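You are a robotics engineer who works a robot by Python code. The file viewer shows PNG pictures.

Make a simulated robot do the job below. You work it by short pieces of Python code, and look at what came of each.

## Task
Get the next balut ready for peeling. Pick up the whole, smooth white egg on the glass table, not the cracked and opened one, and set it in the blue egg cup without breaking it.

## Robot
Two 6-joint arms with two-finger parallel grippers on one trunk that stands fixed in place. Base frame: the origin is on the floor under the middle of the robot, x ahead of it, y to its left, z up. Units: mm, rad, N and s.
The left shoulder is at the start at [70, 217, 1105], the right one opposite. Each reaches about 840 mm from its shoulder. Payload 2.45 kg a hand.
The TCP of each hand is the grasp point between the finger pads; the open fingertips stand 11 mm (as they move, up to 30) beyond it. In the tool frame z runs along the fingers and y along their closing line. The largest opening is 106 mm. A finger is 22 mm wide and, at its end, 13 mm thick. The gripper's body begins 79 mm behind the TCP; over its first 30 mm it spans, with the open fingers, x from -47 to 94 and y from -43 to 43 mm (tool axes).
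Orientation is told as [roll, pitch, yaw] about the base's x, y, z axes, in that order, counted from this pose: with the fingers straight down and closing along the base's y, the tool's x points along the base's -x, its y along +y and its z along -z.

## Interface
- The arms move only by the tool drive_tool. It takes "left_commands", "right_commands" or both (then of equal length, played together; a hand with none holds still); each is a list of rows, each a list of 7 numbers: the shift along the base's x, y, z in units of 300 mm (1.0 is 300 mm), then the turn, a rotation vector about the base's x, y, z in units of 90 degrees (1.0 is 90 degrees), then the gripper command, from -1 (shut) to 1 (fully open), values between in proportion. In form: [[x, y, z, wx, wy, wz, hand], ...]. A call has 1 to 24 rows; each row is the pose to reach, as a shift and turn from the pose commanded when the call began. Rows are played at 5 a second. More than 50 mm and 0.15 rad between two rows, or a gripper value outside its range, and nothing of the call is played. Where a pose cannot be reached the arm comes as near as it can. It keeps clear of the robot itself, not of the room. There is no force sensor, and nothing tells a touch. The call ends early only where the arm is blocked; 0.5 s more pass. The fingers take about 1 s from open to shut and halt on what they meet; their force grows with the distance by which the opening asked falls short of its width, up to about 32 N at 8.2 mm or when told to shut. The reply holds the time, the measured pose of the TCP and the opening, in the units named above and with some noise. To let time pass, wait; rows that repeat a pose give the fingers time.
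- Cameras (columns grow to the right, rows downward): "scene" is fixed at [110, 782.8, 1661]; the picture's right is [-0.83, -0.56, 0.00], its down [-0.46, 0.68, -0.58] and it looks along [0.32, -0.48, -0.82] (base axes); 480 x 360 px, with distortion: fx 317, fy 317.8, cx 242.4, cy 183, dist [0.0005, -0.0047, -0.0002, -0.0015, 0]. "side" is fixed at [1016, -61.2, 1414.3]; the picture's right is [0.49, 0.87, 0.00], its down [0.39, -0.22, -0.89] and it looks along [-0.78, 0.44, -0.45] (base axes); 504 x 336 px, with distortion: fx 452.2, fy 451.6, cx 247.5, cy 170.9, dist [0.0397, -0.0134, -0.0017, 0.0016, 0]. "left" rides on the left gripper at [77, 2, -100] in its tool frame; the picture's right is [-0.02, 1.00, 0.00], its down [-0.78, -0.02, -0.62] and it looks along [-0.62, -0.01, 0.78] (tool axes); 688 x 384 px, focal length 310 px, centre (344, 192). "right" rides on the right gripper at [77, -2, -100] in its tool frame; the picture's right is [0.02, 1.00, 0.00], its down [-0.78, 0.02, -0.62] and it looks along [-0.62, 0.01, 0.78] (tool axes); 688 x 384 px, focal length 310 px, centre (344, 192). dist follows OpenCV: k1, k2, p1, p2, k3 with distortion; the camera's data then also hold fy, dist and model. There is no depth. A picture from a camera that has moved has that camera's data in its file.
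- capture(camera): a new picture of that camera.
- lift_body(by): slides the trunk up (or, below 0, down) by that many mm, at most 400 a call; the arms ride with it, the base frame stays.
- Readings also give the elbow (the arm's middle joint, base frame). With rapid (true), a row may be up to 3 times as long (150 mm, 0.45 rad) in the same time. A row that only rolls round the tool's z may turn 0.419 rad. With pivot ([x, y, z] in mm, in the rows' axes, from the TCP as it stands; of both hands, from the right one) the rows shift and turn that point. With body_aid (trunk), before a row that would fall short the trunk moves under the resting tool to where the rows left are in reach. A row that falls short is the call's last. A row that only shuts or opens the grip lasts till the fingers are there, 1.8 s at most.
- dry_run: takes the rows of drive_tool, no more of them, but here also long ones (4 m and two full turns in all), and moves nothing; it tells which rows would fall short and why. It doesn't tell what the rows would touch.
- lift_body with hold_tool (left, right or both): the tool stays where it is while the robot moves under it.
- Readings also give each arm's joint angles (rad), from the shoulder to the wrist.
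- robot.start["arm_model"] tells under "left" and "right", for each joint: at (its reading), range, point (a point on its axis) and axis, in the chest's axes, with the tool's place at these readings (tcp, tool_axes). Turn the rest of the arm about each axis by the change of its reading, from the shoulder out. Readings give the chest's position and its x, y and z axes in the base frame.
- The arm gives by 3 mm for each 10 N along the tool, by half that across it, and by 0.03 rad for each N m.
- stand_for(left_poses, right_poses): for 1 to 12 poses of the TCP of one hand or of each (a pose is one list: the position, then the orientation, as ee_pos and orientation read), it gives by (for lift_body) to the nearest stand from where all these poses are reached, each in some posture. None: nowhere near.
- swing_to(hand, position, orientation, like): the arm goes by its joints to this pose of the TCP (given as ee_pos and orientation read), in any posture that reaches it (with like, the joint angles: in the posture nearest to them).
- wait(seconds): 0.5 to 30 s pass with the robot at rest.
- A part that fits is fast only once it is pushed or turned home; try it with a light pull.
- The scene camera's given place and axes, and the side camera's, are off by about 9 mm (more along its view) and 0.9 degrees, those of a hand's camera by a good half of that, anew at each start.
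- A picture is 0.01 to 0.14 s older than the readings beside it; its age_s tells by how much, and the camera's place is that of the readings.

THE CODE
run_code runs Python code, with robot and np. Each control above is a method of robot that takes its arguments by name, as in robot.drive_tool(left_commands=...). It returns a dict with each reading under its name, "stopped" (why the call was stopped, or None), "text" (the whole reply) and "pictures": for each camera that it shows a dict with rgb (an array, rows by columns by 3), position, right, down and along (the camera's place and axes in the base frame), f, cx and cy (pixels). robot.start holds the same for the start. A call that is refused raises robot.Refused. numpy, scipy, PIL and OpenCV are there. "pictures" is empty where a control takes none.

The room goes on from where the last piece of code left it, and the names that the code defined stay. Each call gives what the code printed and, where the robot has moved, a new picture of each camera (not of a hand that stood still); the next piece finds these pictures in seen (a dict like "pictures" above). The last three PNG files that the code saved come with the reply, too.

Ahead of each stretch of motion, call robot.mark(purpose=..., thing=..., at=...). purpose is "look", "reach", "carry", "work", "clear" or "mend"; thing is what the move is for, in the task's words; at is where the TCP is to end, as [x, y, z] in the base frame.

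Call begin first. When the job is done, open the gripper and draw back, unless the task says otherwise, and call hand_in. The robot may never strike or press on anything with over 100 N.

Request:
begin()

```text
The code runs in /workdir/runs/start0.
clock: 0.0
left_ee_pos: [400.9, 452.4, 1048.5]
left_orientation: [-0.001, 0.001, -0.001]
left_grip_width: 106.1
left_joint angles: [0.168, 1.997, 0.0, 1.789, 2.019, -1.644, 0.199]
left_elbow: [79.4, 488.9, 1232.5]
right_ee_pos: [605.7, 5.8, 1120.1]
right_orientation: [-0.002, 0.001, -0.001]
right_grip_width: 105.9
right_joint angles: [1.943, -0.361, 0.0, 0.077, 0.141, -1.991, 0.396]
right_elbow: [320.1, -108.2, 1232.4]
trunk travel left (down, up): [-577.0, 363.0]
chest position: [3.3, 2.2, 1104.9]
chest axes: [[1.0, 0.0004, -0.003], [-0.0004, 1.0, -0.0019], [0.003, 0.0019, 1.0]]
at 0 s; pictures: scene, right, left, side
```

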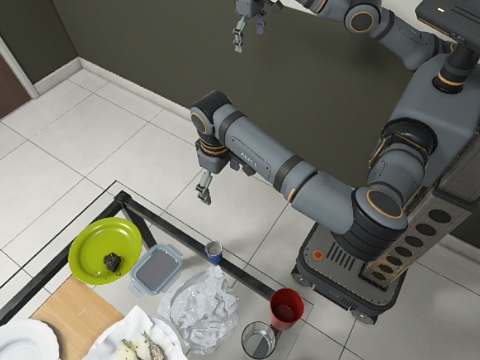

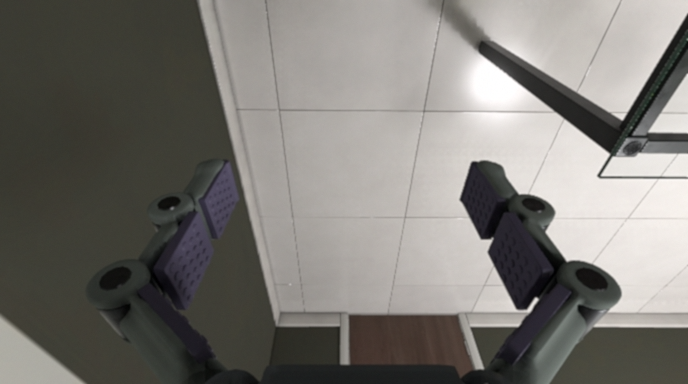

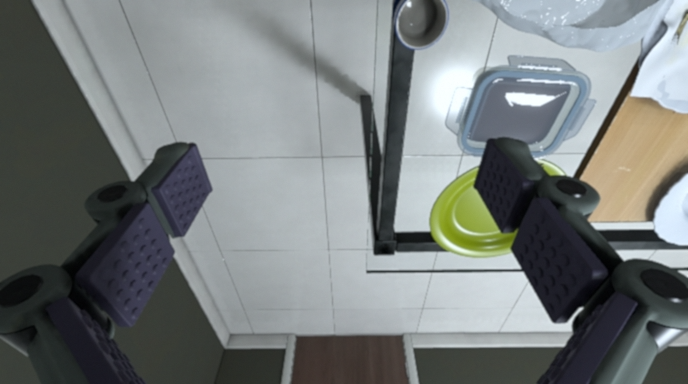

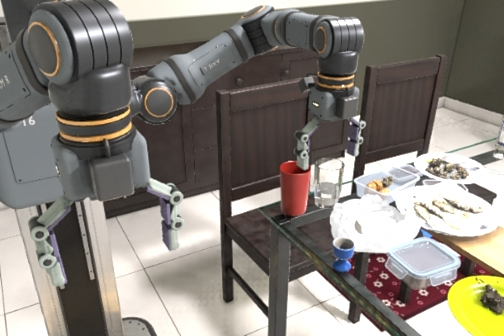

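```python
from PIL import Image
import cv2, os
print(os.getcwd())
S=robot.start
print(S.keys())
for k,v in S['pictures'].items():
    print(k,{a:(b if a!='rgb' else b.shape) for a,b in v.items()})
print(S['arm_model'])
def save(img,name,s=1,box=None):
    im=Image.fromarray(img)
    if box: im=im.crop(box)
    im=im.resize((int(im.width*s),int(im.height*s)),Image.LANCZOS)
    im.save(name)
save(S['pictures']['scene']['rgb'],'scene0.png',4,(60,180,340,360))
save(S['pictures']['side']['rgb'],'side0.png',5,(264,130,504,336))
save(S['pictures']['left']['rgb'],'left0.png',3,(344,0,688,280))
```

```text
/workdir/runs/start0
dict_keys(['stopped', 'text', 'clock', 'left_ee_pos', 'left_orientation', 'left_grip_width', 'left_joint angles', 'left_elbow', 'right_ee_pos', 'right_orientation', 'right_grip_width', 'right_joint angles', 'right_elbow', 'trunk travel left (down, up)', 'chest position', 'chest axes', 'pictures', 'arm_model'])
scene {'position': array([ 110. ,  782.8, 1661. ]), 'right': array([-0.83  , -0.5577,  0.    ]), 'down': array([-0.456 ,  0.6787, -0.5757]), 'along': array([ 0.3211, -0.4778, -0.8177]), 'f': 317.0, 'cx': 242.4, 'cy': 183.0, 'fy': 317.8, 'dist': array([ 0.0005, -0.0047, -0.0002, -0.0015,  0.    ]), 'model': 'radial', 'age_s': 0.037, 'rgb': (360, 480, 3)}
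right {'position': array([ 529.9,    3.4, 1220.5]), 'right': array([-2.170e-02,  9.998e-01, -7.000e-04]), 'down': array([0.7843, 0.0174, 0.6201]), 'along': array([ 0.62  ,  0.0128, -0.7845]), 'f': 310.5, 'cx': 344.0, 'cy': 192.0, 'age_s': 0.034, 'rgb': (384, 688, 3)}
left {'position': array([ 324.3,  455.8, 1148.2]), 'right': array([ 0.0211,  0.9998, -0.0021]), 'down': array([ 0.784 , -0.0153,  0.6206]), 'along': array([ 0.6204, -0.0147, -0.7841]), 'f': 310.5, 'cx': 344.0, 'cy': 192.0, 'age_s': 0.028, 'rgb': (384, 688, 3)}
side {'position': array([1016. ,  -61.2, 1414.3]), 'right': array([0.4891, 0.8722, 0.    ]), 'down': array([ 0.3938, -0.2208, -0.8923]), 'along': array([-0.7783,  0.4364, -0.4515]), 'f': 452.2, 'cx': 247.5, 'cy': 170.9, 'fy': 451.6, 'dist': array([ 0.0397, -0.0134, -0.0017,  0.0016,  0.    ]), 'model': 'radial', 'age_s': 0.033, 'rgb': (336, 504, 3)}
{'left': {'at': [0.1679, 1.99596, 0.0, 1.78931, 2.01917, -1.6441, 0.19949], 'range': [[-1.15192, 2.96706], [-0.40143, 2.56563], [0.0, 0.0], [0.03491, 2.51327], [-2.86234, 2.86234], [-2.00713, 0.95993], [-3.00197, 3.00197]], 'point': [[66.7, 145.6, 0.9], [66.7, 214.6, 1.1], [60.5, 295.8, 37.5], [75.0, 485.4, 127.6], [180.1, 491.3, 148.4], [394.3, 448.0, 165.4], [394.6, 448.1, 110.4]], 'axis': [[0.0, -1.0, -0.0019], [0.9854, -0.0003, 0.17], [0.0, 0.0, 0.0], [0.1548, 0.4142, -0.8969], [-0.9772, 0.1977, -0.0774], [-0.198, -0.9802, -0.0036], [-0.0048, -0.0027, 1.0]], 'slides': [False, False, False, False, False, False, False], 'tcp': [395.4, 448.6, -51.6], 'tool_axes': [[-1.0, -0.0001, -0.0048], [-0.0001, 1.0, 0.0027], [0.0048, 0.0027, -1.0]]}, 'right': {'at': [1.94238, -0.36111, 0.0, 0.07732, 0.14137, -1.99212, 0.39636], 'range': [[-1.15192, 2.96706], [-0.40143, 2.56563], [0.0, 0.0], [0.03491, 2.51327], [-2.86234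, 2.86234], [-2.00713, 0.95993], [-3.00197, 3.00197]], 'point': [[66.7, -149.8, 0.4], [66.7, -218.8, 0.2], [144.5, -187.3, 30.8], [315.0, -113.9, 129.8], [414.4, -76.8, 145.8], [598.5, 0.3, 236.5], [598.8, 0.4, 181.5]], 'axis': [[0.0, -1.0, -0.0019], [0.3659, 0.0018, -0.9307], [0.0, 0.0, 0.0], [0.3288, -0.9358, 0.1275], [0.8398, 0.3514, 0.4137], [0.3864, -0.9223, -0.0008], [0.0045, 0.0027, -1.0]], 'slides': [False, False, False, False, False, False, False], 'tcp': [599.5, 0.9, 19.6], 'tool_axes': [[-1.0, -0.0004, -0.0045], [-0.0004, 1.0, 0.0027], [0.0045, 0.0027, -1.0]]}}
at 0 s; pictures: scene0.png, side0.png, left0.png
```

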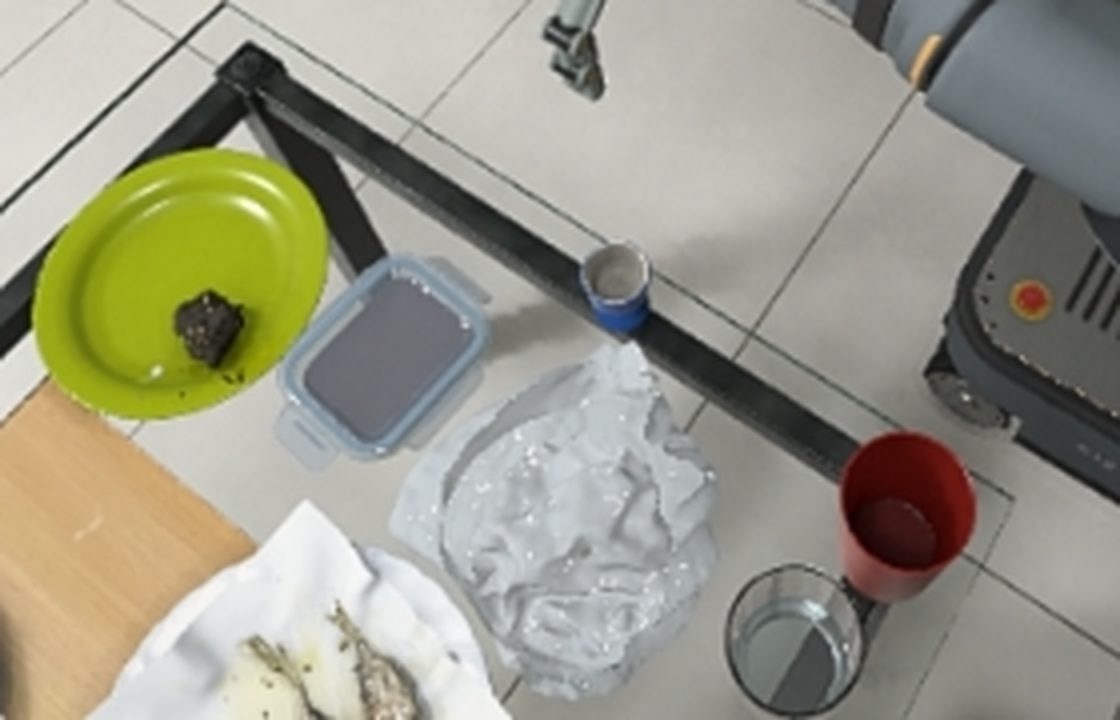

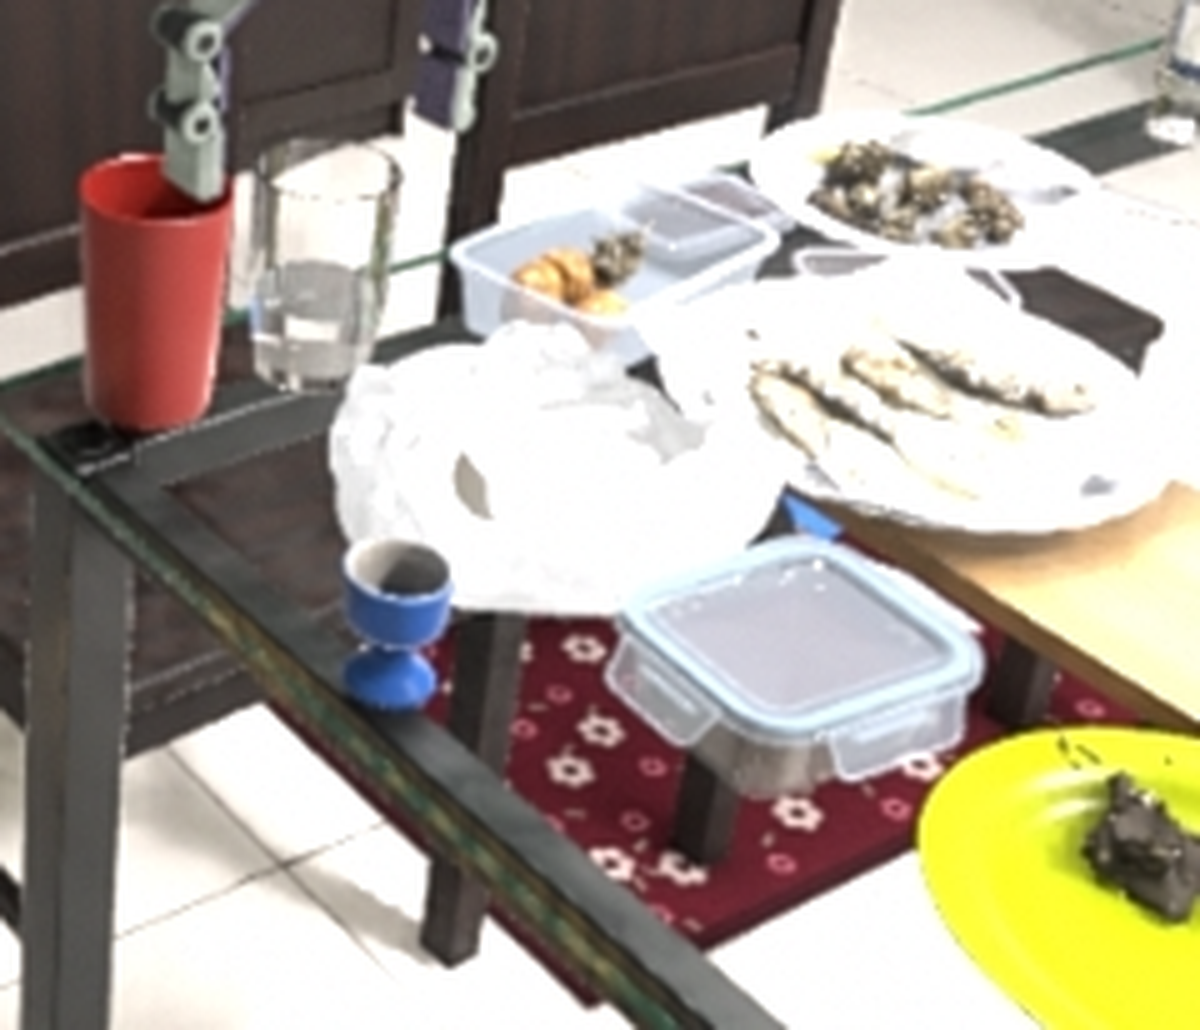

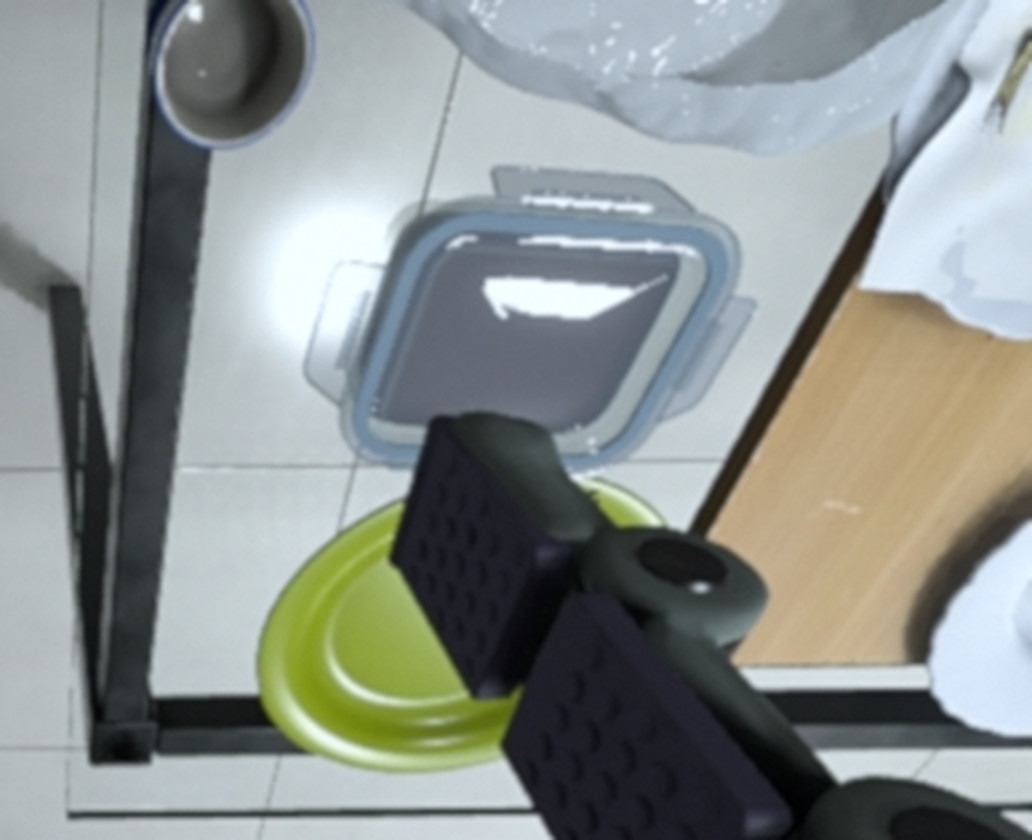

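```python
def ray(p,u,v):
    fx=p['f']; fy=p.get('fy',fx)
    K=np.array([[fx,0,p['cx']],[0,fy,p['cy']],[0,0,1.]])
    d=np.array(p.get('dist',np.zeros(5)),float)
    x,y=cv2.undistortPoints(np.array([[[u,v]]],float),K,d)[0,0]
    r=x*np.array(p['right'])+y*np.array(p['down'])+np.array(p['along'])
    return np.array(p['position'],float),r/np.linalg.norm(r)
def proj(p,X):
    X=np.atleast_2d(np.array(X,float))-np.array(p['position'])
    c=np.stack([X@p['right'],X@p['down'],X@p['along']],1)
    fx=p['f']; fy=p.get('fy',fx)
    K=np.array([[fx,0,p['cx']],[0,fy,p['cy']],[0,0,1.]])
    d=np.array(p.get('dist',np.zeros(5)),float)
    return cv2.projectPoints(c,np.zeros(3),np.zeros(3),K,d)[0][:,0]
def tri(*rays):
    A=np.zeros((3,3));b=np.zeros(3)
    for o,r in rays:
        M=np.eye(3)-np.outer(r,r);A+=M;b+=M@o
    X=np.linalg.solve(A,b)
    return X,[round(float(np.linalg.norm((np.eye(3)-np.outer(r,r))@(X-o))),1) for o,r in rays]
def atz(p,u,v,z):
    o,r=ray(p,u,v); return o+r*(z-o[2])/r[2]
P0=S['pictures']
np.set_printoptions(precision=1,suppress=True)
sc,sd,lf,rt=P0['scene'],P0['side'],P0['left'],P0['right']
print('cup rim',tri(ray(sc,60+616/4,180+272/4),ray(sd,264+397/5,130+565/5),ray(lf,344+233/3,55/3)))
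print('cup rim sc/sd',tri(ray(sc,60+616/4,180+272/4),ray(sd,264+397/5,130+565/5)))
print('glass corner',tri(ray(sc,60+224/4,180+4/4),ray(lf,344+70/3,815/3),ray(rt,599,177)))
print('glass corner2',tri(ray(sc,60+1013/4,180+497/4),ray(sd,259,208)))
print('red cup',tri(ray(sc,60+907/4,180+500/4),ray(sd,264+157/5,130+185/5)))
save(sc['rgb'],'a.png',3)
save(sd['rgb'],'b.png',3)
g=(sd['rgb']/255.)**4*255
save(g.astype(np.uint8),'c.png',6,(320,140,504,290))
```

```text
cup rim (array([385.7, 528. , 811.1]), [7.7, 10.0, 5.6])
cup rim sc/sd (array([389.7, 526.5, 812.5]), [8.2, 8.2])
glass corner (array([855.2, 490.1, 743.1]), [6.0, 2.8, 4.4])
glass corner2 (array([ 81.8, 489.5, 752.5]), [9.2, 9.2])
red cup (array([137.1, 568.3, 884.5]), [7.8, 7.8])
at 0 s; pictures: a.png, b.png, c.png
```

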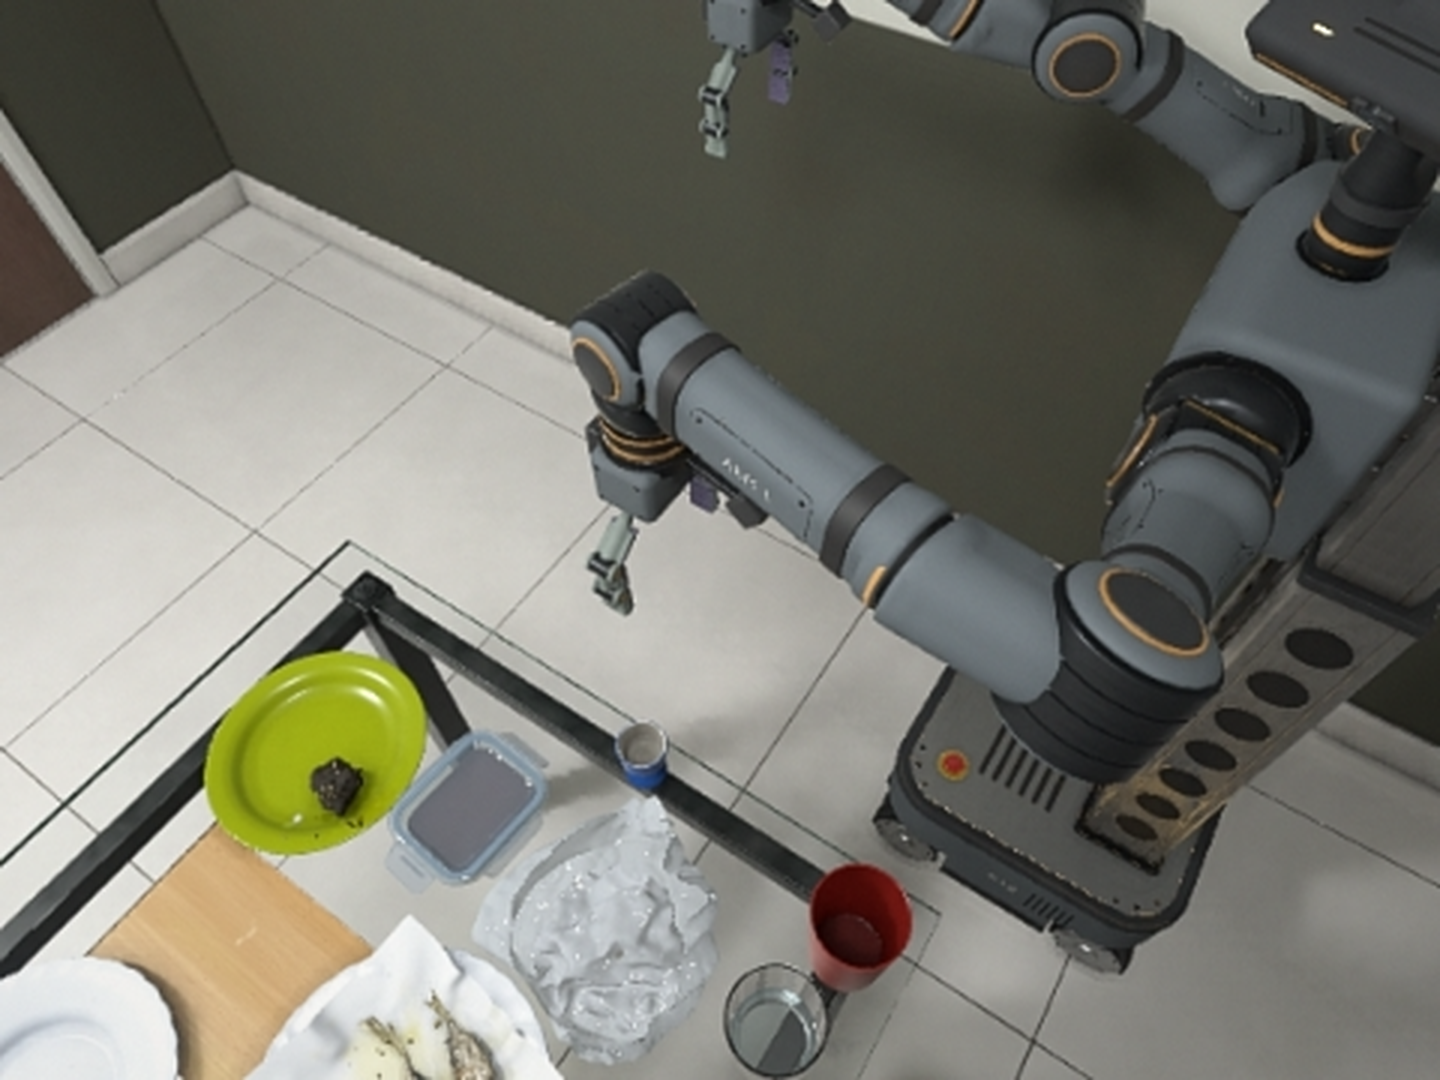

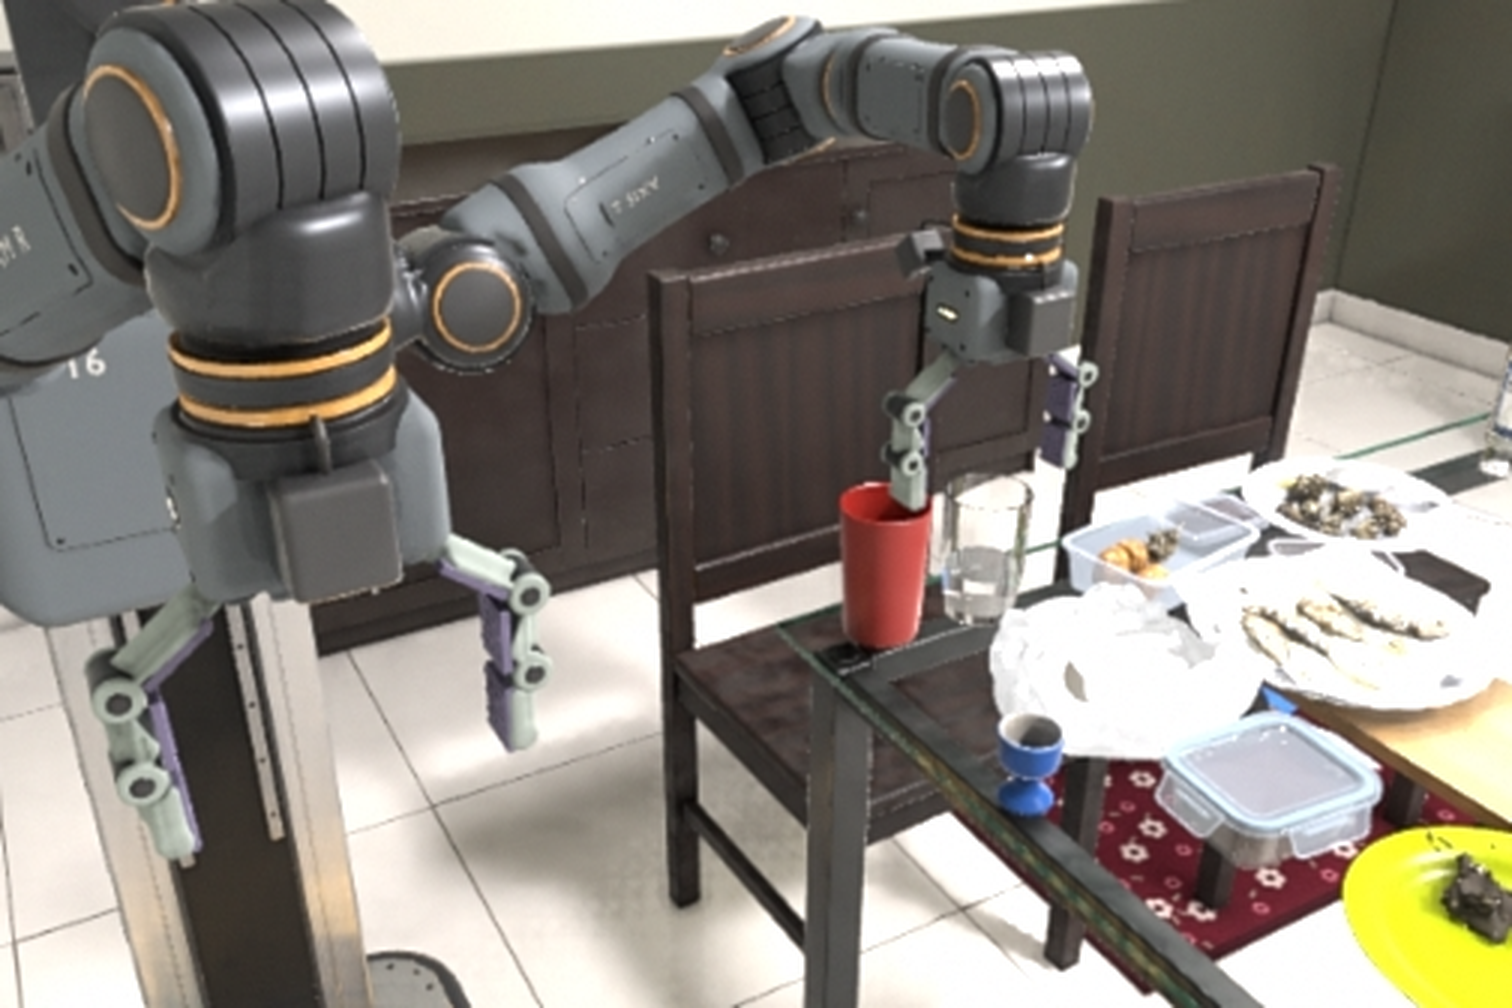

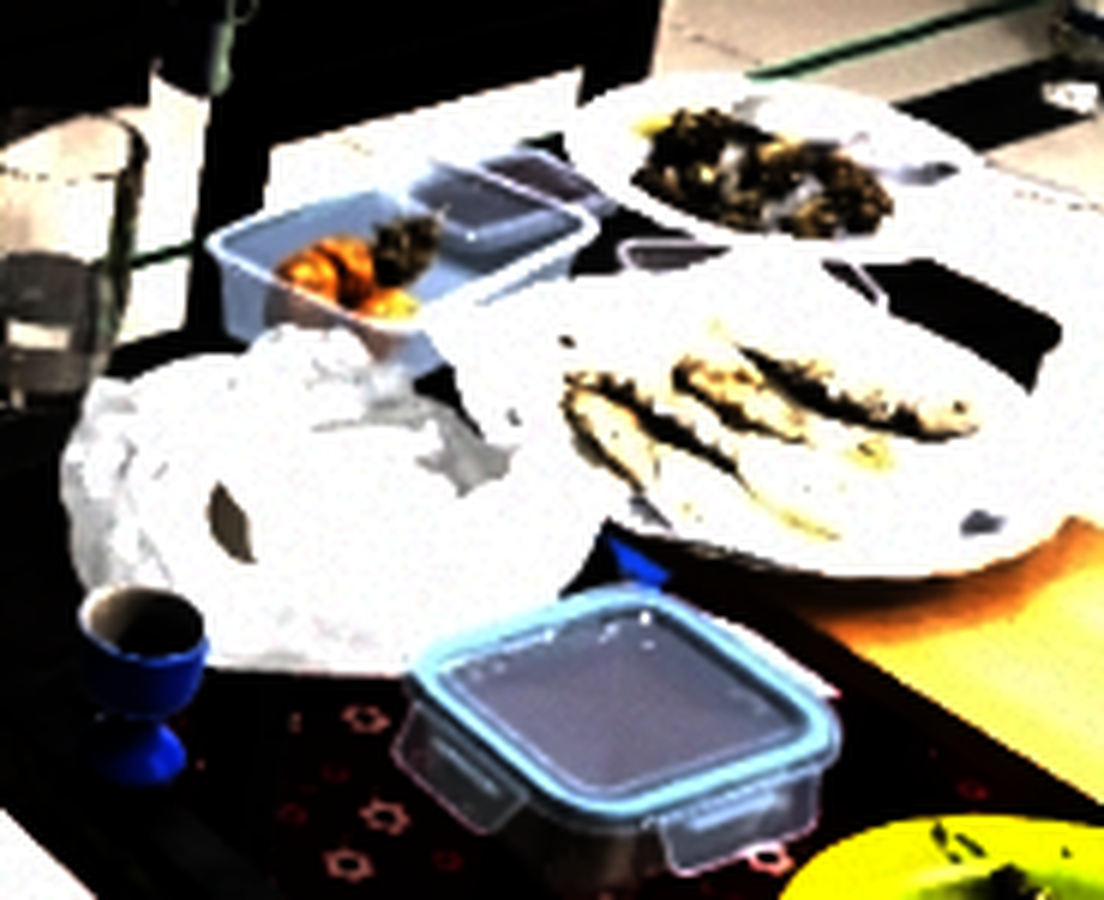

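```python
def ortho(p,z,xr=(0,1000),yr=(400,1500),s=1.0):
    xs=np.arange(xr[1],xr[0],-1/s); ys=np.arange(yr[1],yr[0],-1/s)
    Y,X=np.meshgrid(ys,xs)
    P=np.stack([X.ravel(),Y.ravel(),np.full(X.size,z)],1)-p['position']
    c=np.stack([P@p['right'],P@p['down'],P@p['along']],1)
    x=c[:,0]/c[:,2];y=c[:,1]/c[:,2]
    d=np.array(p.get('dist',np.zeros(5)),float); r2=x*x+y*y
    rad=1+d[0]*r2+d[1]*r2*r2
    xd=x*rad+2*d[2]*x*y+d[3]*(r2+2*x*x); yd=y*rad+d[2]*(r2+2*y*y)+2*d[3]*x*y
    u=xd*p['f']+p['cx']; v=yd*p.get('fy',p['f'])+p['cy']
    u[(c[:,2]<1)|(r2>3)]=-10
    im=cv2.remap(p['rgb'],u.reshape(X.shape).astype(np.float32),v.reshape(X.shape).astype(np.float32),cv2.INTER_CUBIC)
    im=np.ascontiguousarray(im)
    for xx in range(int(xr[0]),int(xr[1])+1,100):
        r=int((xr[1]-xx)*s); cv2.line(im,(0,r),(im.shape[1],r),(255,0,255),1); cv2.putText(im,'x%d'%xx,(2,r-2),0,0.4,(255,0,255),1)
    for yy in range(int(yr[0]),int(yr[1])+1,100):
        r=int((yr[1]-yy)*s); cv2.line(im,(r,0),(r,im.shape[0]),(255,0,255),1); cv2.putText(im,'y%d'%yy,(r+2,12),0,0.4,(255,0,255),1)
    return im
save(ortho(sc,760),'a.png');save(ortho(sd,760),'b.png');save(ortho(lf,760),'c.png')
```

```text
at 0 s; pictures: a.png, b.png, c.png
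```

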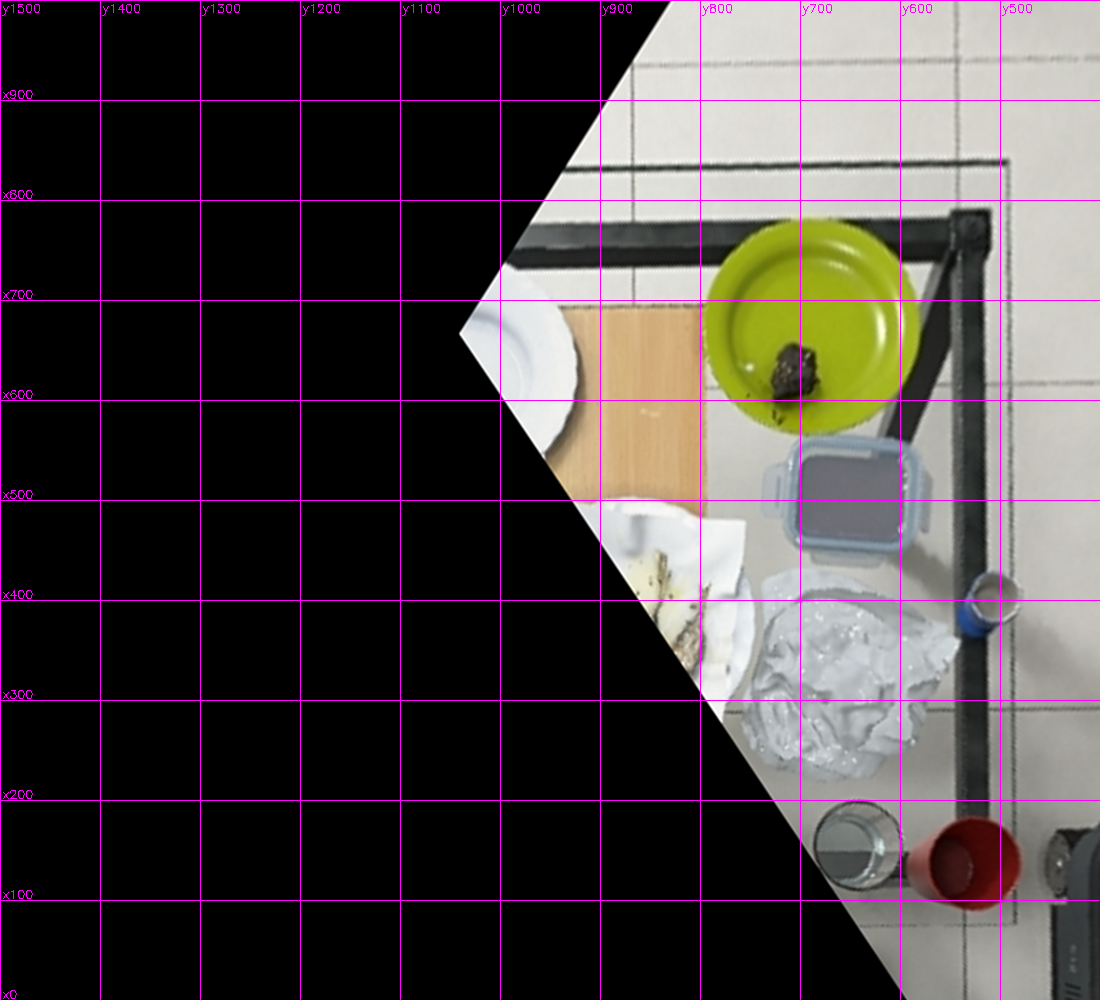

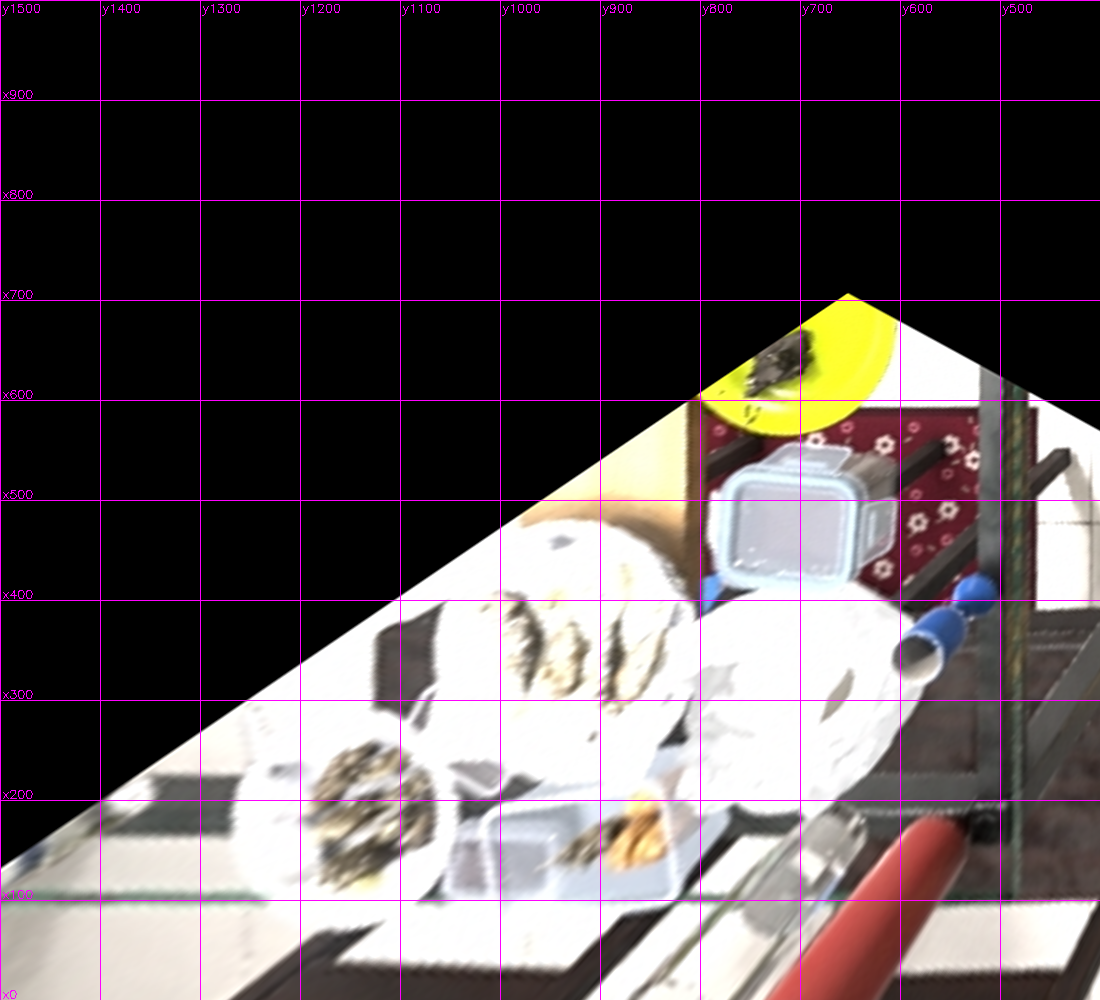

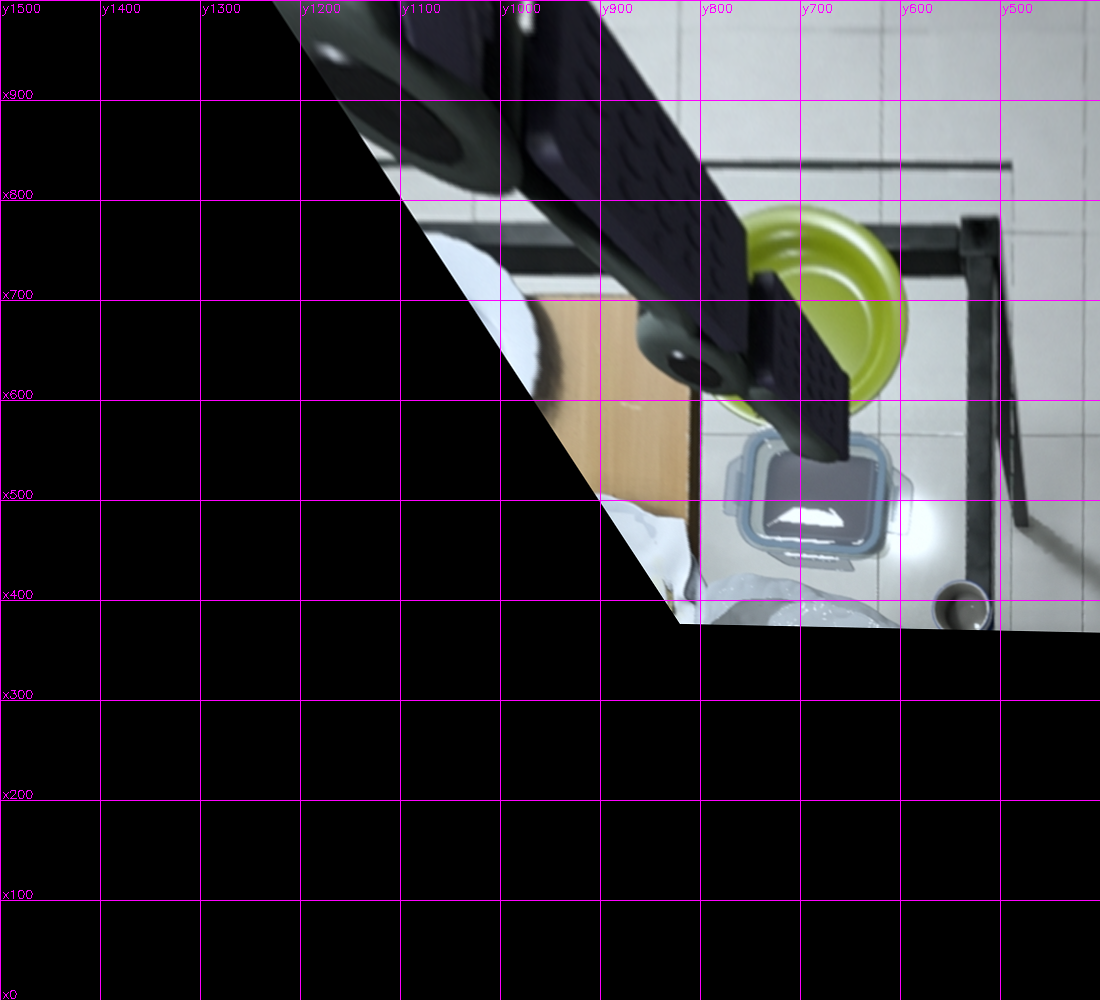

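```python
def avg(cam,n=8):
    ps=[robot.capture(camera=cam)['pictures'][cam] for i in range(n)]
    p=dict(ps[-1]); p['rgb']=np.mean([q['rgb'].astype(float) for q in ps],0).round().astype(np.uint8); return p
sc=avg('scene'); sd=avg('side'); lf=avg('left')
def stretch(im,lo,hi):
    return (np.clip((im.astype(float)-lo)/(hi-lo),0,1)*255).astype(np.uint8)
save(stretch(sc['rgb'],80,230),'a.png',9,(140,250,270,360))
save(stretch(sd['rgb'],180,255),'b.png',10,(315,170,435,265))
save(sd['rgb'],'c.png',10,(315,170,435,265))
```

```text
at 0 s; pictures: a.png, b.png, c.png
```

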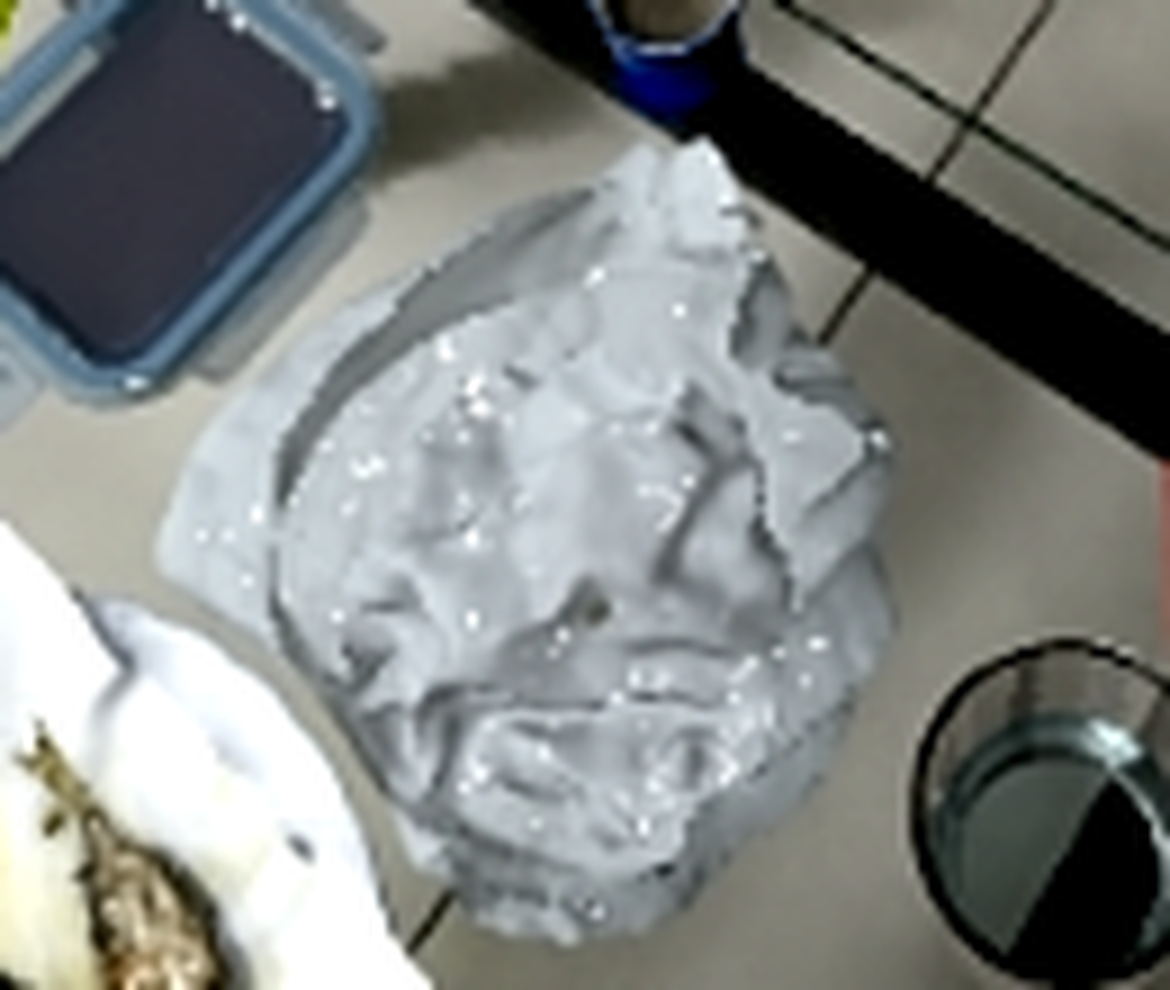

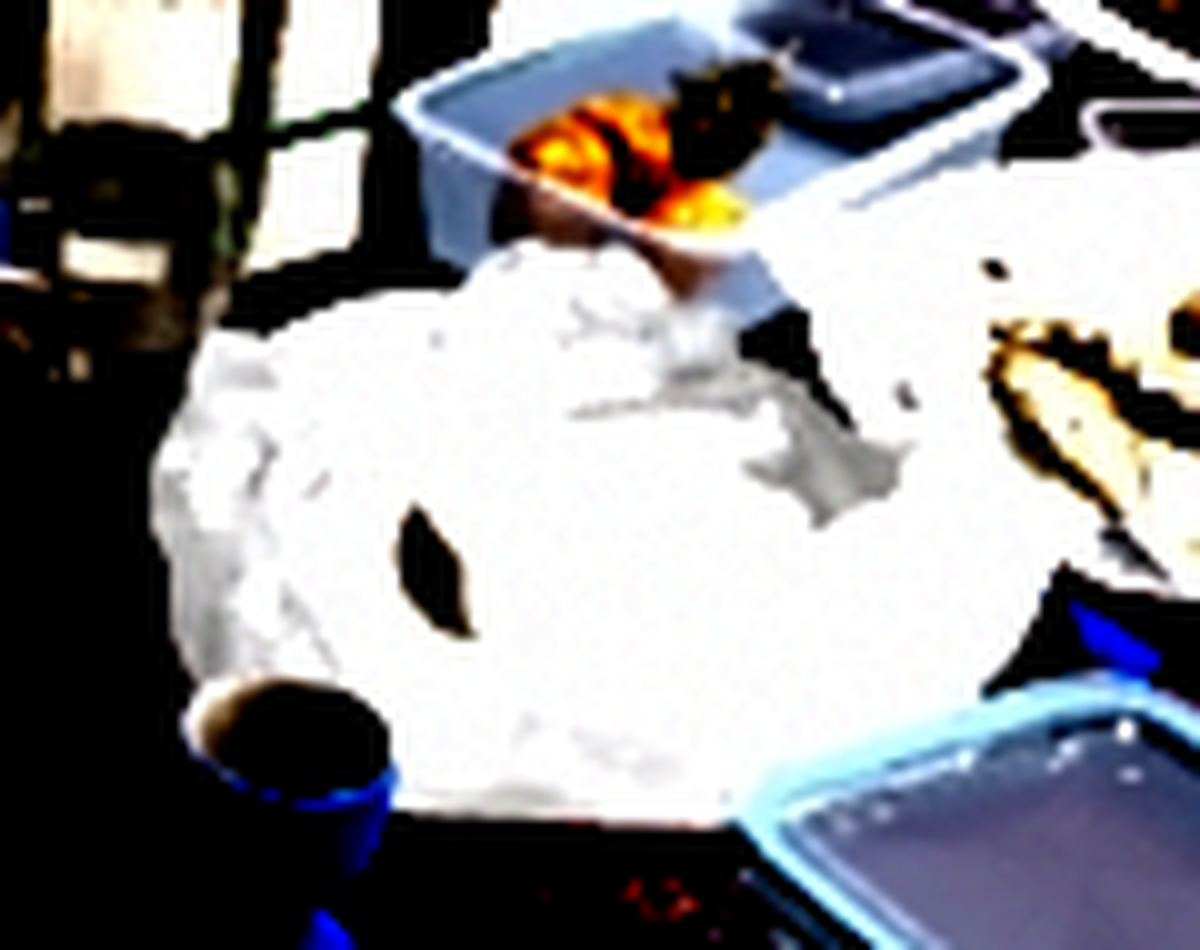

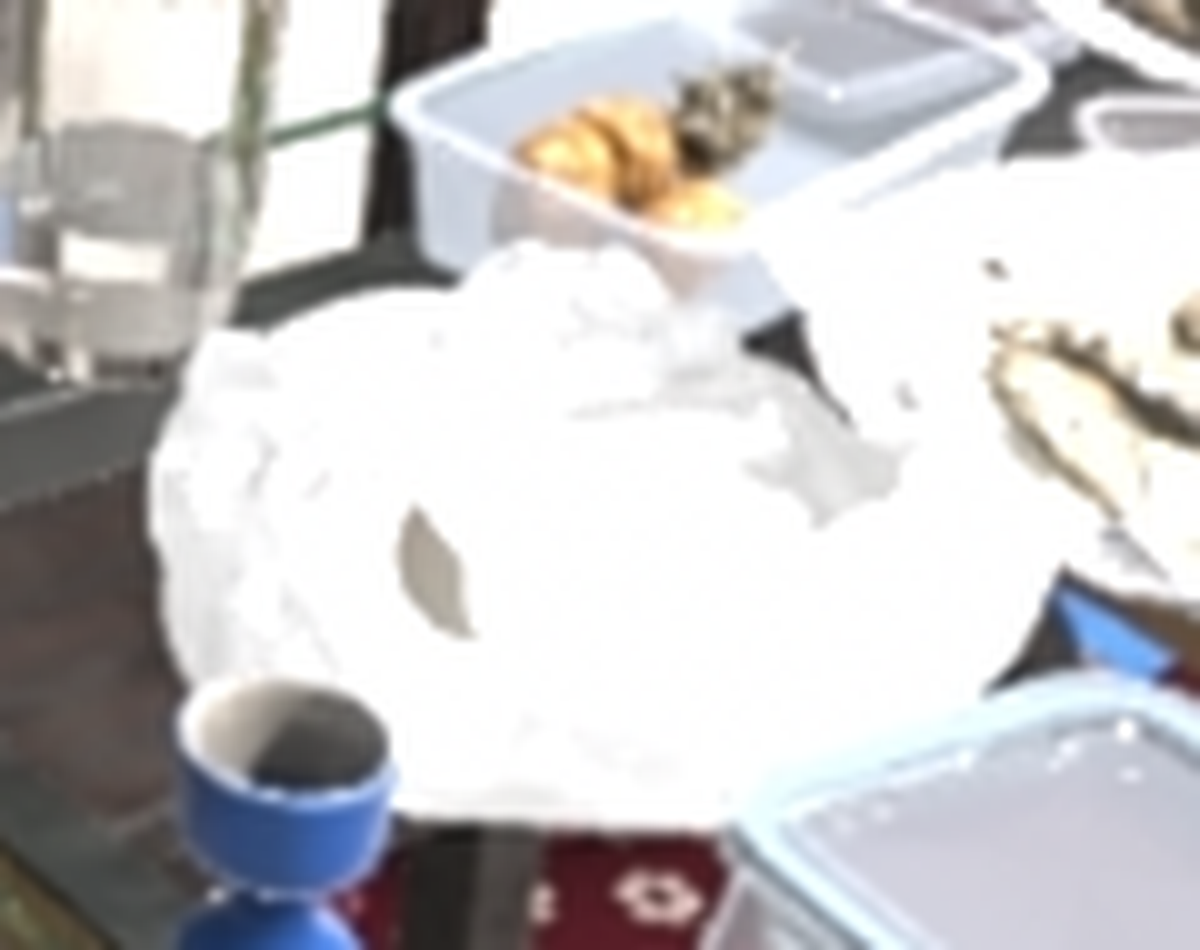

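```python
from scipy.spatial.transform import Rotation as Rot, Slerp
R0=np.diag([-1.,1.,-1.])
def rpy(o): return Rot.from_euler('xyz',o)
cmd={'p':np.array(S['left_ee_pos'],float),'R':rpy(S['left_orientation']),'g':1.0}
def row(p,R,g):
    return list((np.array(p)-cmd['p'])/300)+list((R*cmd['R'].inv()).as_rotvec()/(np.pi/2))+[float(g)]
def line(p,R,g=None,n=None,vmax=40,wmax=0.13):
    g=cmd['g'] if g is None else g
    p=np.array(p,float)
    d=np.linalg.norm(p-cmd['p']); a=(R*cmd['R'].inv()).magnitude()
    if n is None: n=int(np.ceil(max(d/vmax,a/wmax,1)*1.3))+1
    t=np.linspace(0,1,n+1)[1:]
    s=0.55*t+0.45*(1-np.cos(np.pi*t))/2
    sl=Slerp([0,1],Rot.concatenate([cmd['R'],R]))
    return [(cmd['p']+(p-cmd['p'])*k,sl(min(k,1.0)),cmd['g']+(g-cmd['g'])*k) for k in s]
def dry(path):
    r=robot.dry_run(left_commands=[row(*q) for q in path]); print(r['text']); return r
def go(path,**kw):
    r=robot.drive_tool(left_commands=[row(*q) for q in path],**kw)
    cmd['p'],cmd['R'],cmd['g']=np.array(path[-1][0],float),path[-1][1],path[-1][2]
    print(r['text']); return r
path=line([320,560,1040],rpy([0,0,np.radians(80)]))
print(len(path)); dry(path)
for name,uv in dict(chairtopL=(222,92),chairtopR=(310,78)).items():
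    print(name,[atz(sd,*uv,z) for z in (950,1000,1050)])
print(atz(sd,228,301,0))
```

```text
15
left hand would fall short: row 5, 6, 7, 8, 9, 10, 11, 12, 13, 14, 15 (row 5: joint 5 at its end (1 is at the shoulder); short by 9.0 mm and 0.087 rad; no clear posture reaches the last pose from here; with body_aid the robot looks for a place from which the rows are in reach)
chairtopL [array([-356.1,  606.8,  950. ]), array([-208.3,  534.9, 1000. ]), array([ -60.6,  462.9, 1050. ])]
chairtopR [array([-352.1,  978.6,  950. ]), array([-204.8,  866.6, 1000. ]), array([ -57.4,  754.6, 1050. ])]
[-354.4  608.4    0. ]
at 0 s; pictures: scene, side
```

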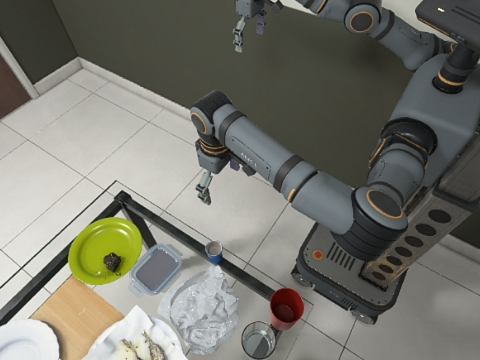

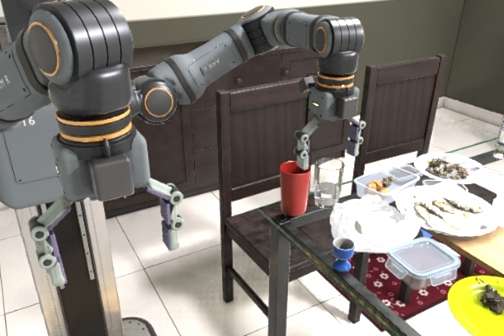

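```python
from scipy.optimize import least_squares
AM=S['arm_model']['left']
at=np.array(AM['at']); rng=np.array(AM['range']); pts=np.array(AM['point']); axs=np.array(AM['axis'])
tcp0=np.array(AM['tcp']); T0=np.array(AM['tool_axes']).T
chest=np.array(S['chest position']); CA=np.array(S['chest axes']).T
def fk(q,dz=0,full=False):
    R=np.eye(3); t=np.zeros(3); js=[]
    for i in range(7):
        js.append(R@pts[i]+t)
        if i==2: continue
        Ri=Rot.from_rotvec(axs[i]/np.linalg.norm(axs[i])*(q[i]-at[i])).as_matrix()
        t=t+R@(pts[i]-Ri@pts[i]); R=R@Ri
    c=chest+[0,0,dz]
    p=CA@(R@tcp0+t)+c; Rt=CA@R@T0
    if full: return p,Rt,[CA@j+c for j in js]
    return p,Rt
idx=[0,1,3,4,5,6]
def ik(p,R,q0,dz=0,bounded=True):
    Rt=R.as_matrix()@R0
    def f(x):
        q=np.zeros(7);q[idx]=x
        a,b=fk(q,dz)
        return np.r_[a-p,300*Rot.from_matrix(b@Rt.T).as_rotvec()]
    x0=np.array(q0)[idx]
    if bounded:
        x0=np.clip(x0,rng[idx,0]+1e-4,rng[idx,1]-1e-4)
        s=least_squares(f,x0,bounds=(rng[idx,0],rng[idx,1]))
    else: s=least_squares(f,x0)
    q=np.zeros(7);q[idx]=s.x
    return q,np.linalg.norm(s.fun)
np.set_printoptions(precision=2,suppress=True,linewidth=150)
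print(fk(at))
q=at
for p,R,g in path:
    q,e=ik(p,R,q,bounded=False); print(p,q,round(e,1),fk(q,full=True)[2][3])
```

```text
(array([ 398.37,  450.86, 1051.26]), array([[-1., -0.,  0.],
       [-0.,  1.,  0.],
       [-0.,  0., -1.]]))
[ 397.54  456.87 1048.15] [ 0.18  1.96  0.    1.78  1.99 -1.67  0.25] 0.0 [  78.76  491.96 1222.14]
[ 393.39  462.38 1047.71] [ 0.22  1.9   0.    1.78  1.94 -1.72  0.33] 0.0 [  77.39  498.57 1205.24]
[ 388.52  468.86 1047.2 ] [ 0.29  1.81  0.    1.78  1.86 -1.81  0.42] 0.0 [  78.18  506.14 1180.46]
[ 383.01  476.19 1046.62] [ 0.47  1.57  0.    1.78  1.68 -2.03  0.54] 0.0 [  96.21  514.38 1118.71]
[ 376.97  484.23 1045.99] [ 0.47  1.57  0.    1.76  1.67 -2.04  0.62] 5.5 [  96.17  514.38 1118.8 ]
[ 370.52  492.8  1045.31] [ 0.48  1.57  0.    1.73  1.66 -2.06  0.71] 11.2 [  96.11  514.38 1118.9 ]
[ 363.84  501.7  1044.61] [ 0.48  1.57  0.    1.7   1.64 -2.08  0.79] 16.9 [  96.06  514.38 1119.  ]
[ 357.06  510.7  1043.89] [ 0.48  1.57  0.    1.67  1.63 -2.09  0.88] 22.5 [  96.    514.38 1119.12]
[ 350.38  519.6  1043.19] [ 0.49  1.57  0.    1.64  1.62 -2.11  0.96] 27.7 [  95.94  514.38 1119.24]
[ 343.93  528.17 1042.51] [ 0.49  1.57  0.    1.61  1.6  -2.12  1.03] 32.6 [  95.87  514.38 1119.36]
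[ 337.89  536.21 1041.88] [ 0.5   1.57  0.    1.58  1.59 -2.13  1.11] 36.9 [  95.81  514.38 1119.47]
[ 332.38  543.54 1041.3 ] [ 0.5   1.57  0.    1.55  1.57 -2.14  1.17] 40.7 [  95.74  514.38 1119.59]
[ 327.51  550.02 1040.79] [ 0.51  1.57  0.    1.53  1.56 -2.15  1.22] 43.9 [  95.69  514.38 1119.7 ]
[ 323.36  555.53 1040.35] [ 0.51  1.57  0.    1.51  1.54 -2.16  1.27] 46.4 [  95.63  514.38 1119.8 ]
[ 320.  560. 1040.] [ 0.51  1.57  0.    1.49  1.53 -2.16  1.31] 48.4 [  95.58  514.38 1119.88]
at 0 s; pictures: none, as the robot has not moved
```

```python
rs=np.random.RandomState(0)
def allik(p,R,dz=0,n=14):
    out=[]
    for k in range(n):
        q0=at if k==0 else rs.uniform(rng[:,0],rng[:,1])
        q,e=ik(np.array(p,float),R,q0,dz)
        if e<0.5 and not any(np.abs(q-o).max()<0.02 for o in out): out.append(q)
    return out
for dz in (-100,0,100,200):
    print('dz',dz)
    for p in ([386,528,840],[386,528,950],[400,452,1048],[300,650,950],[200,770,780],[200,770,900],[450,750,800]):
        print('  ',p,[ (q,fk(q,dz,True)[2][3].round()) for q in allik(p,rpy([0,0,1.0]),dz,8)])
```

```text
dz -100
   [386, 528, 840] []
   [386, 528, 950] [(array([ 0.36,  1.7 ,  0.  ,  1.61,  1.71, -1.93,  1.04]), array([  84.,  512., 1051.]))]
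   [400, 452, 1048] [(array([ 0.09,  2.34,  0.  ,  1.57,  2.34, -1.66,  1.  ]), array([  81.,  430., 1215.]))]
   [300, 650, 950] []
   [200, 770, 780] []
   [200, 770, 900] []
   [450, 750, 800] []
dz 0
   [386, 528, 840] []
   [386, 528, 950] []
   [400, 452, 1048] [(array([ 0.16,  2.  ,  0.  ,  1.78,  2.02, -1.64,  1.19]), array([  80.,  488., 1231.]))]
   [300, 650, 950] []
   [200, 770, 780] []
   [200, 770, 900] []
   [450, 750, 800] []
dz 100
   [386, 528, 840] []
   [386, 528, 950] []
   [400, 452, 1048] []
   [300, 650, 950] []
   [200, 770, 780] [(array([-0.43,  1.33,  0.  ,  0.67,  1.79, -1.13, -0.01]), array([  67.,  506., 1129.]))]
   [200, 770, 900] []
   [450, 750, 800] []
dz 200
   [386, 528, 840] [(array([-0.12,  0.98,  0.  ,  1.42,  1.  , -1.37,  0.87]), array([  79.,  464., 1138.]))]
   [386, 528, 950] []
   [400, 452, 1048] []
   [300, 650, 950] []
   [200, 770, 780] []
   [200, 770, 900] [(array([-0.85,  1.53,  0.  ,  0.75,  2.25, -1.  , -0.05]), array([  79.,  514., 1274.]))]
   [450, 750, 800] []
at 0 s; pictures: none, as the robot has not moved
```

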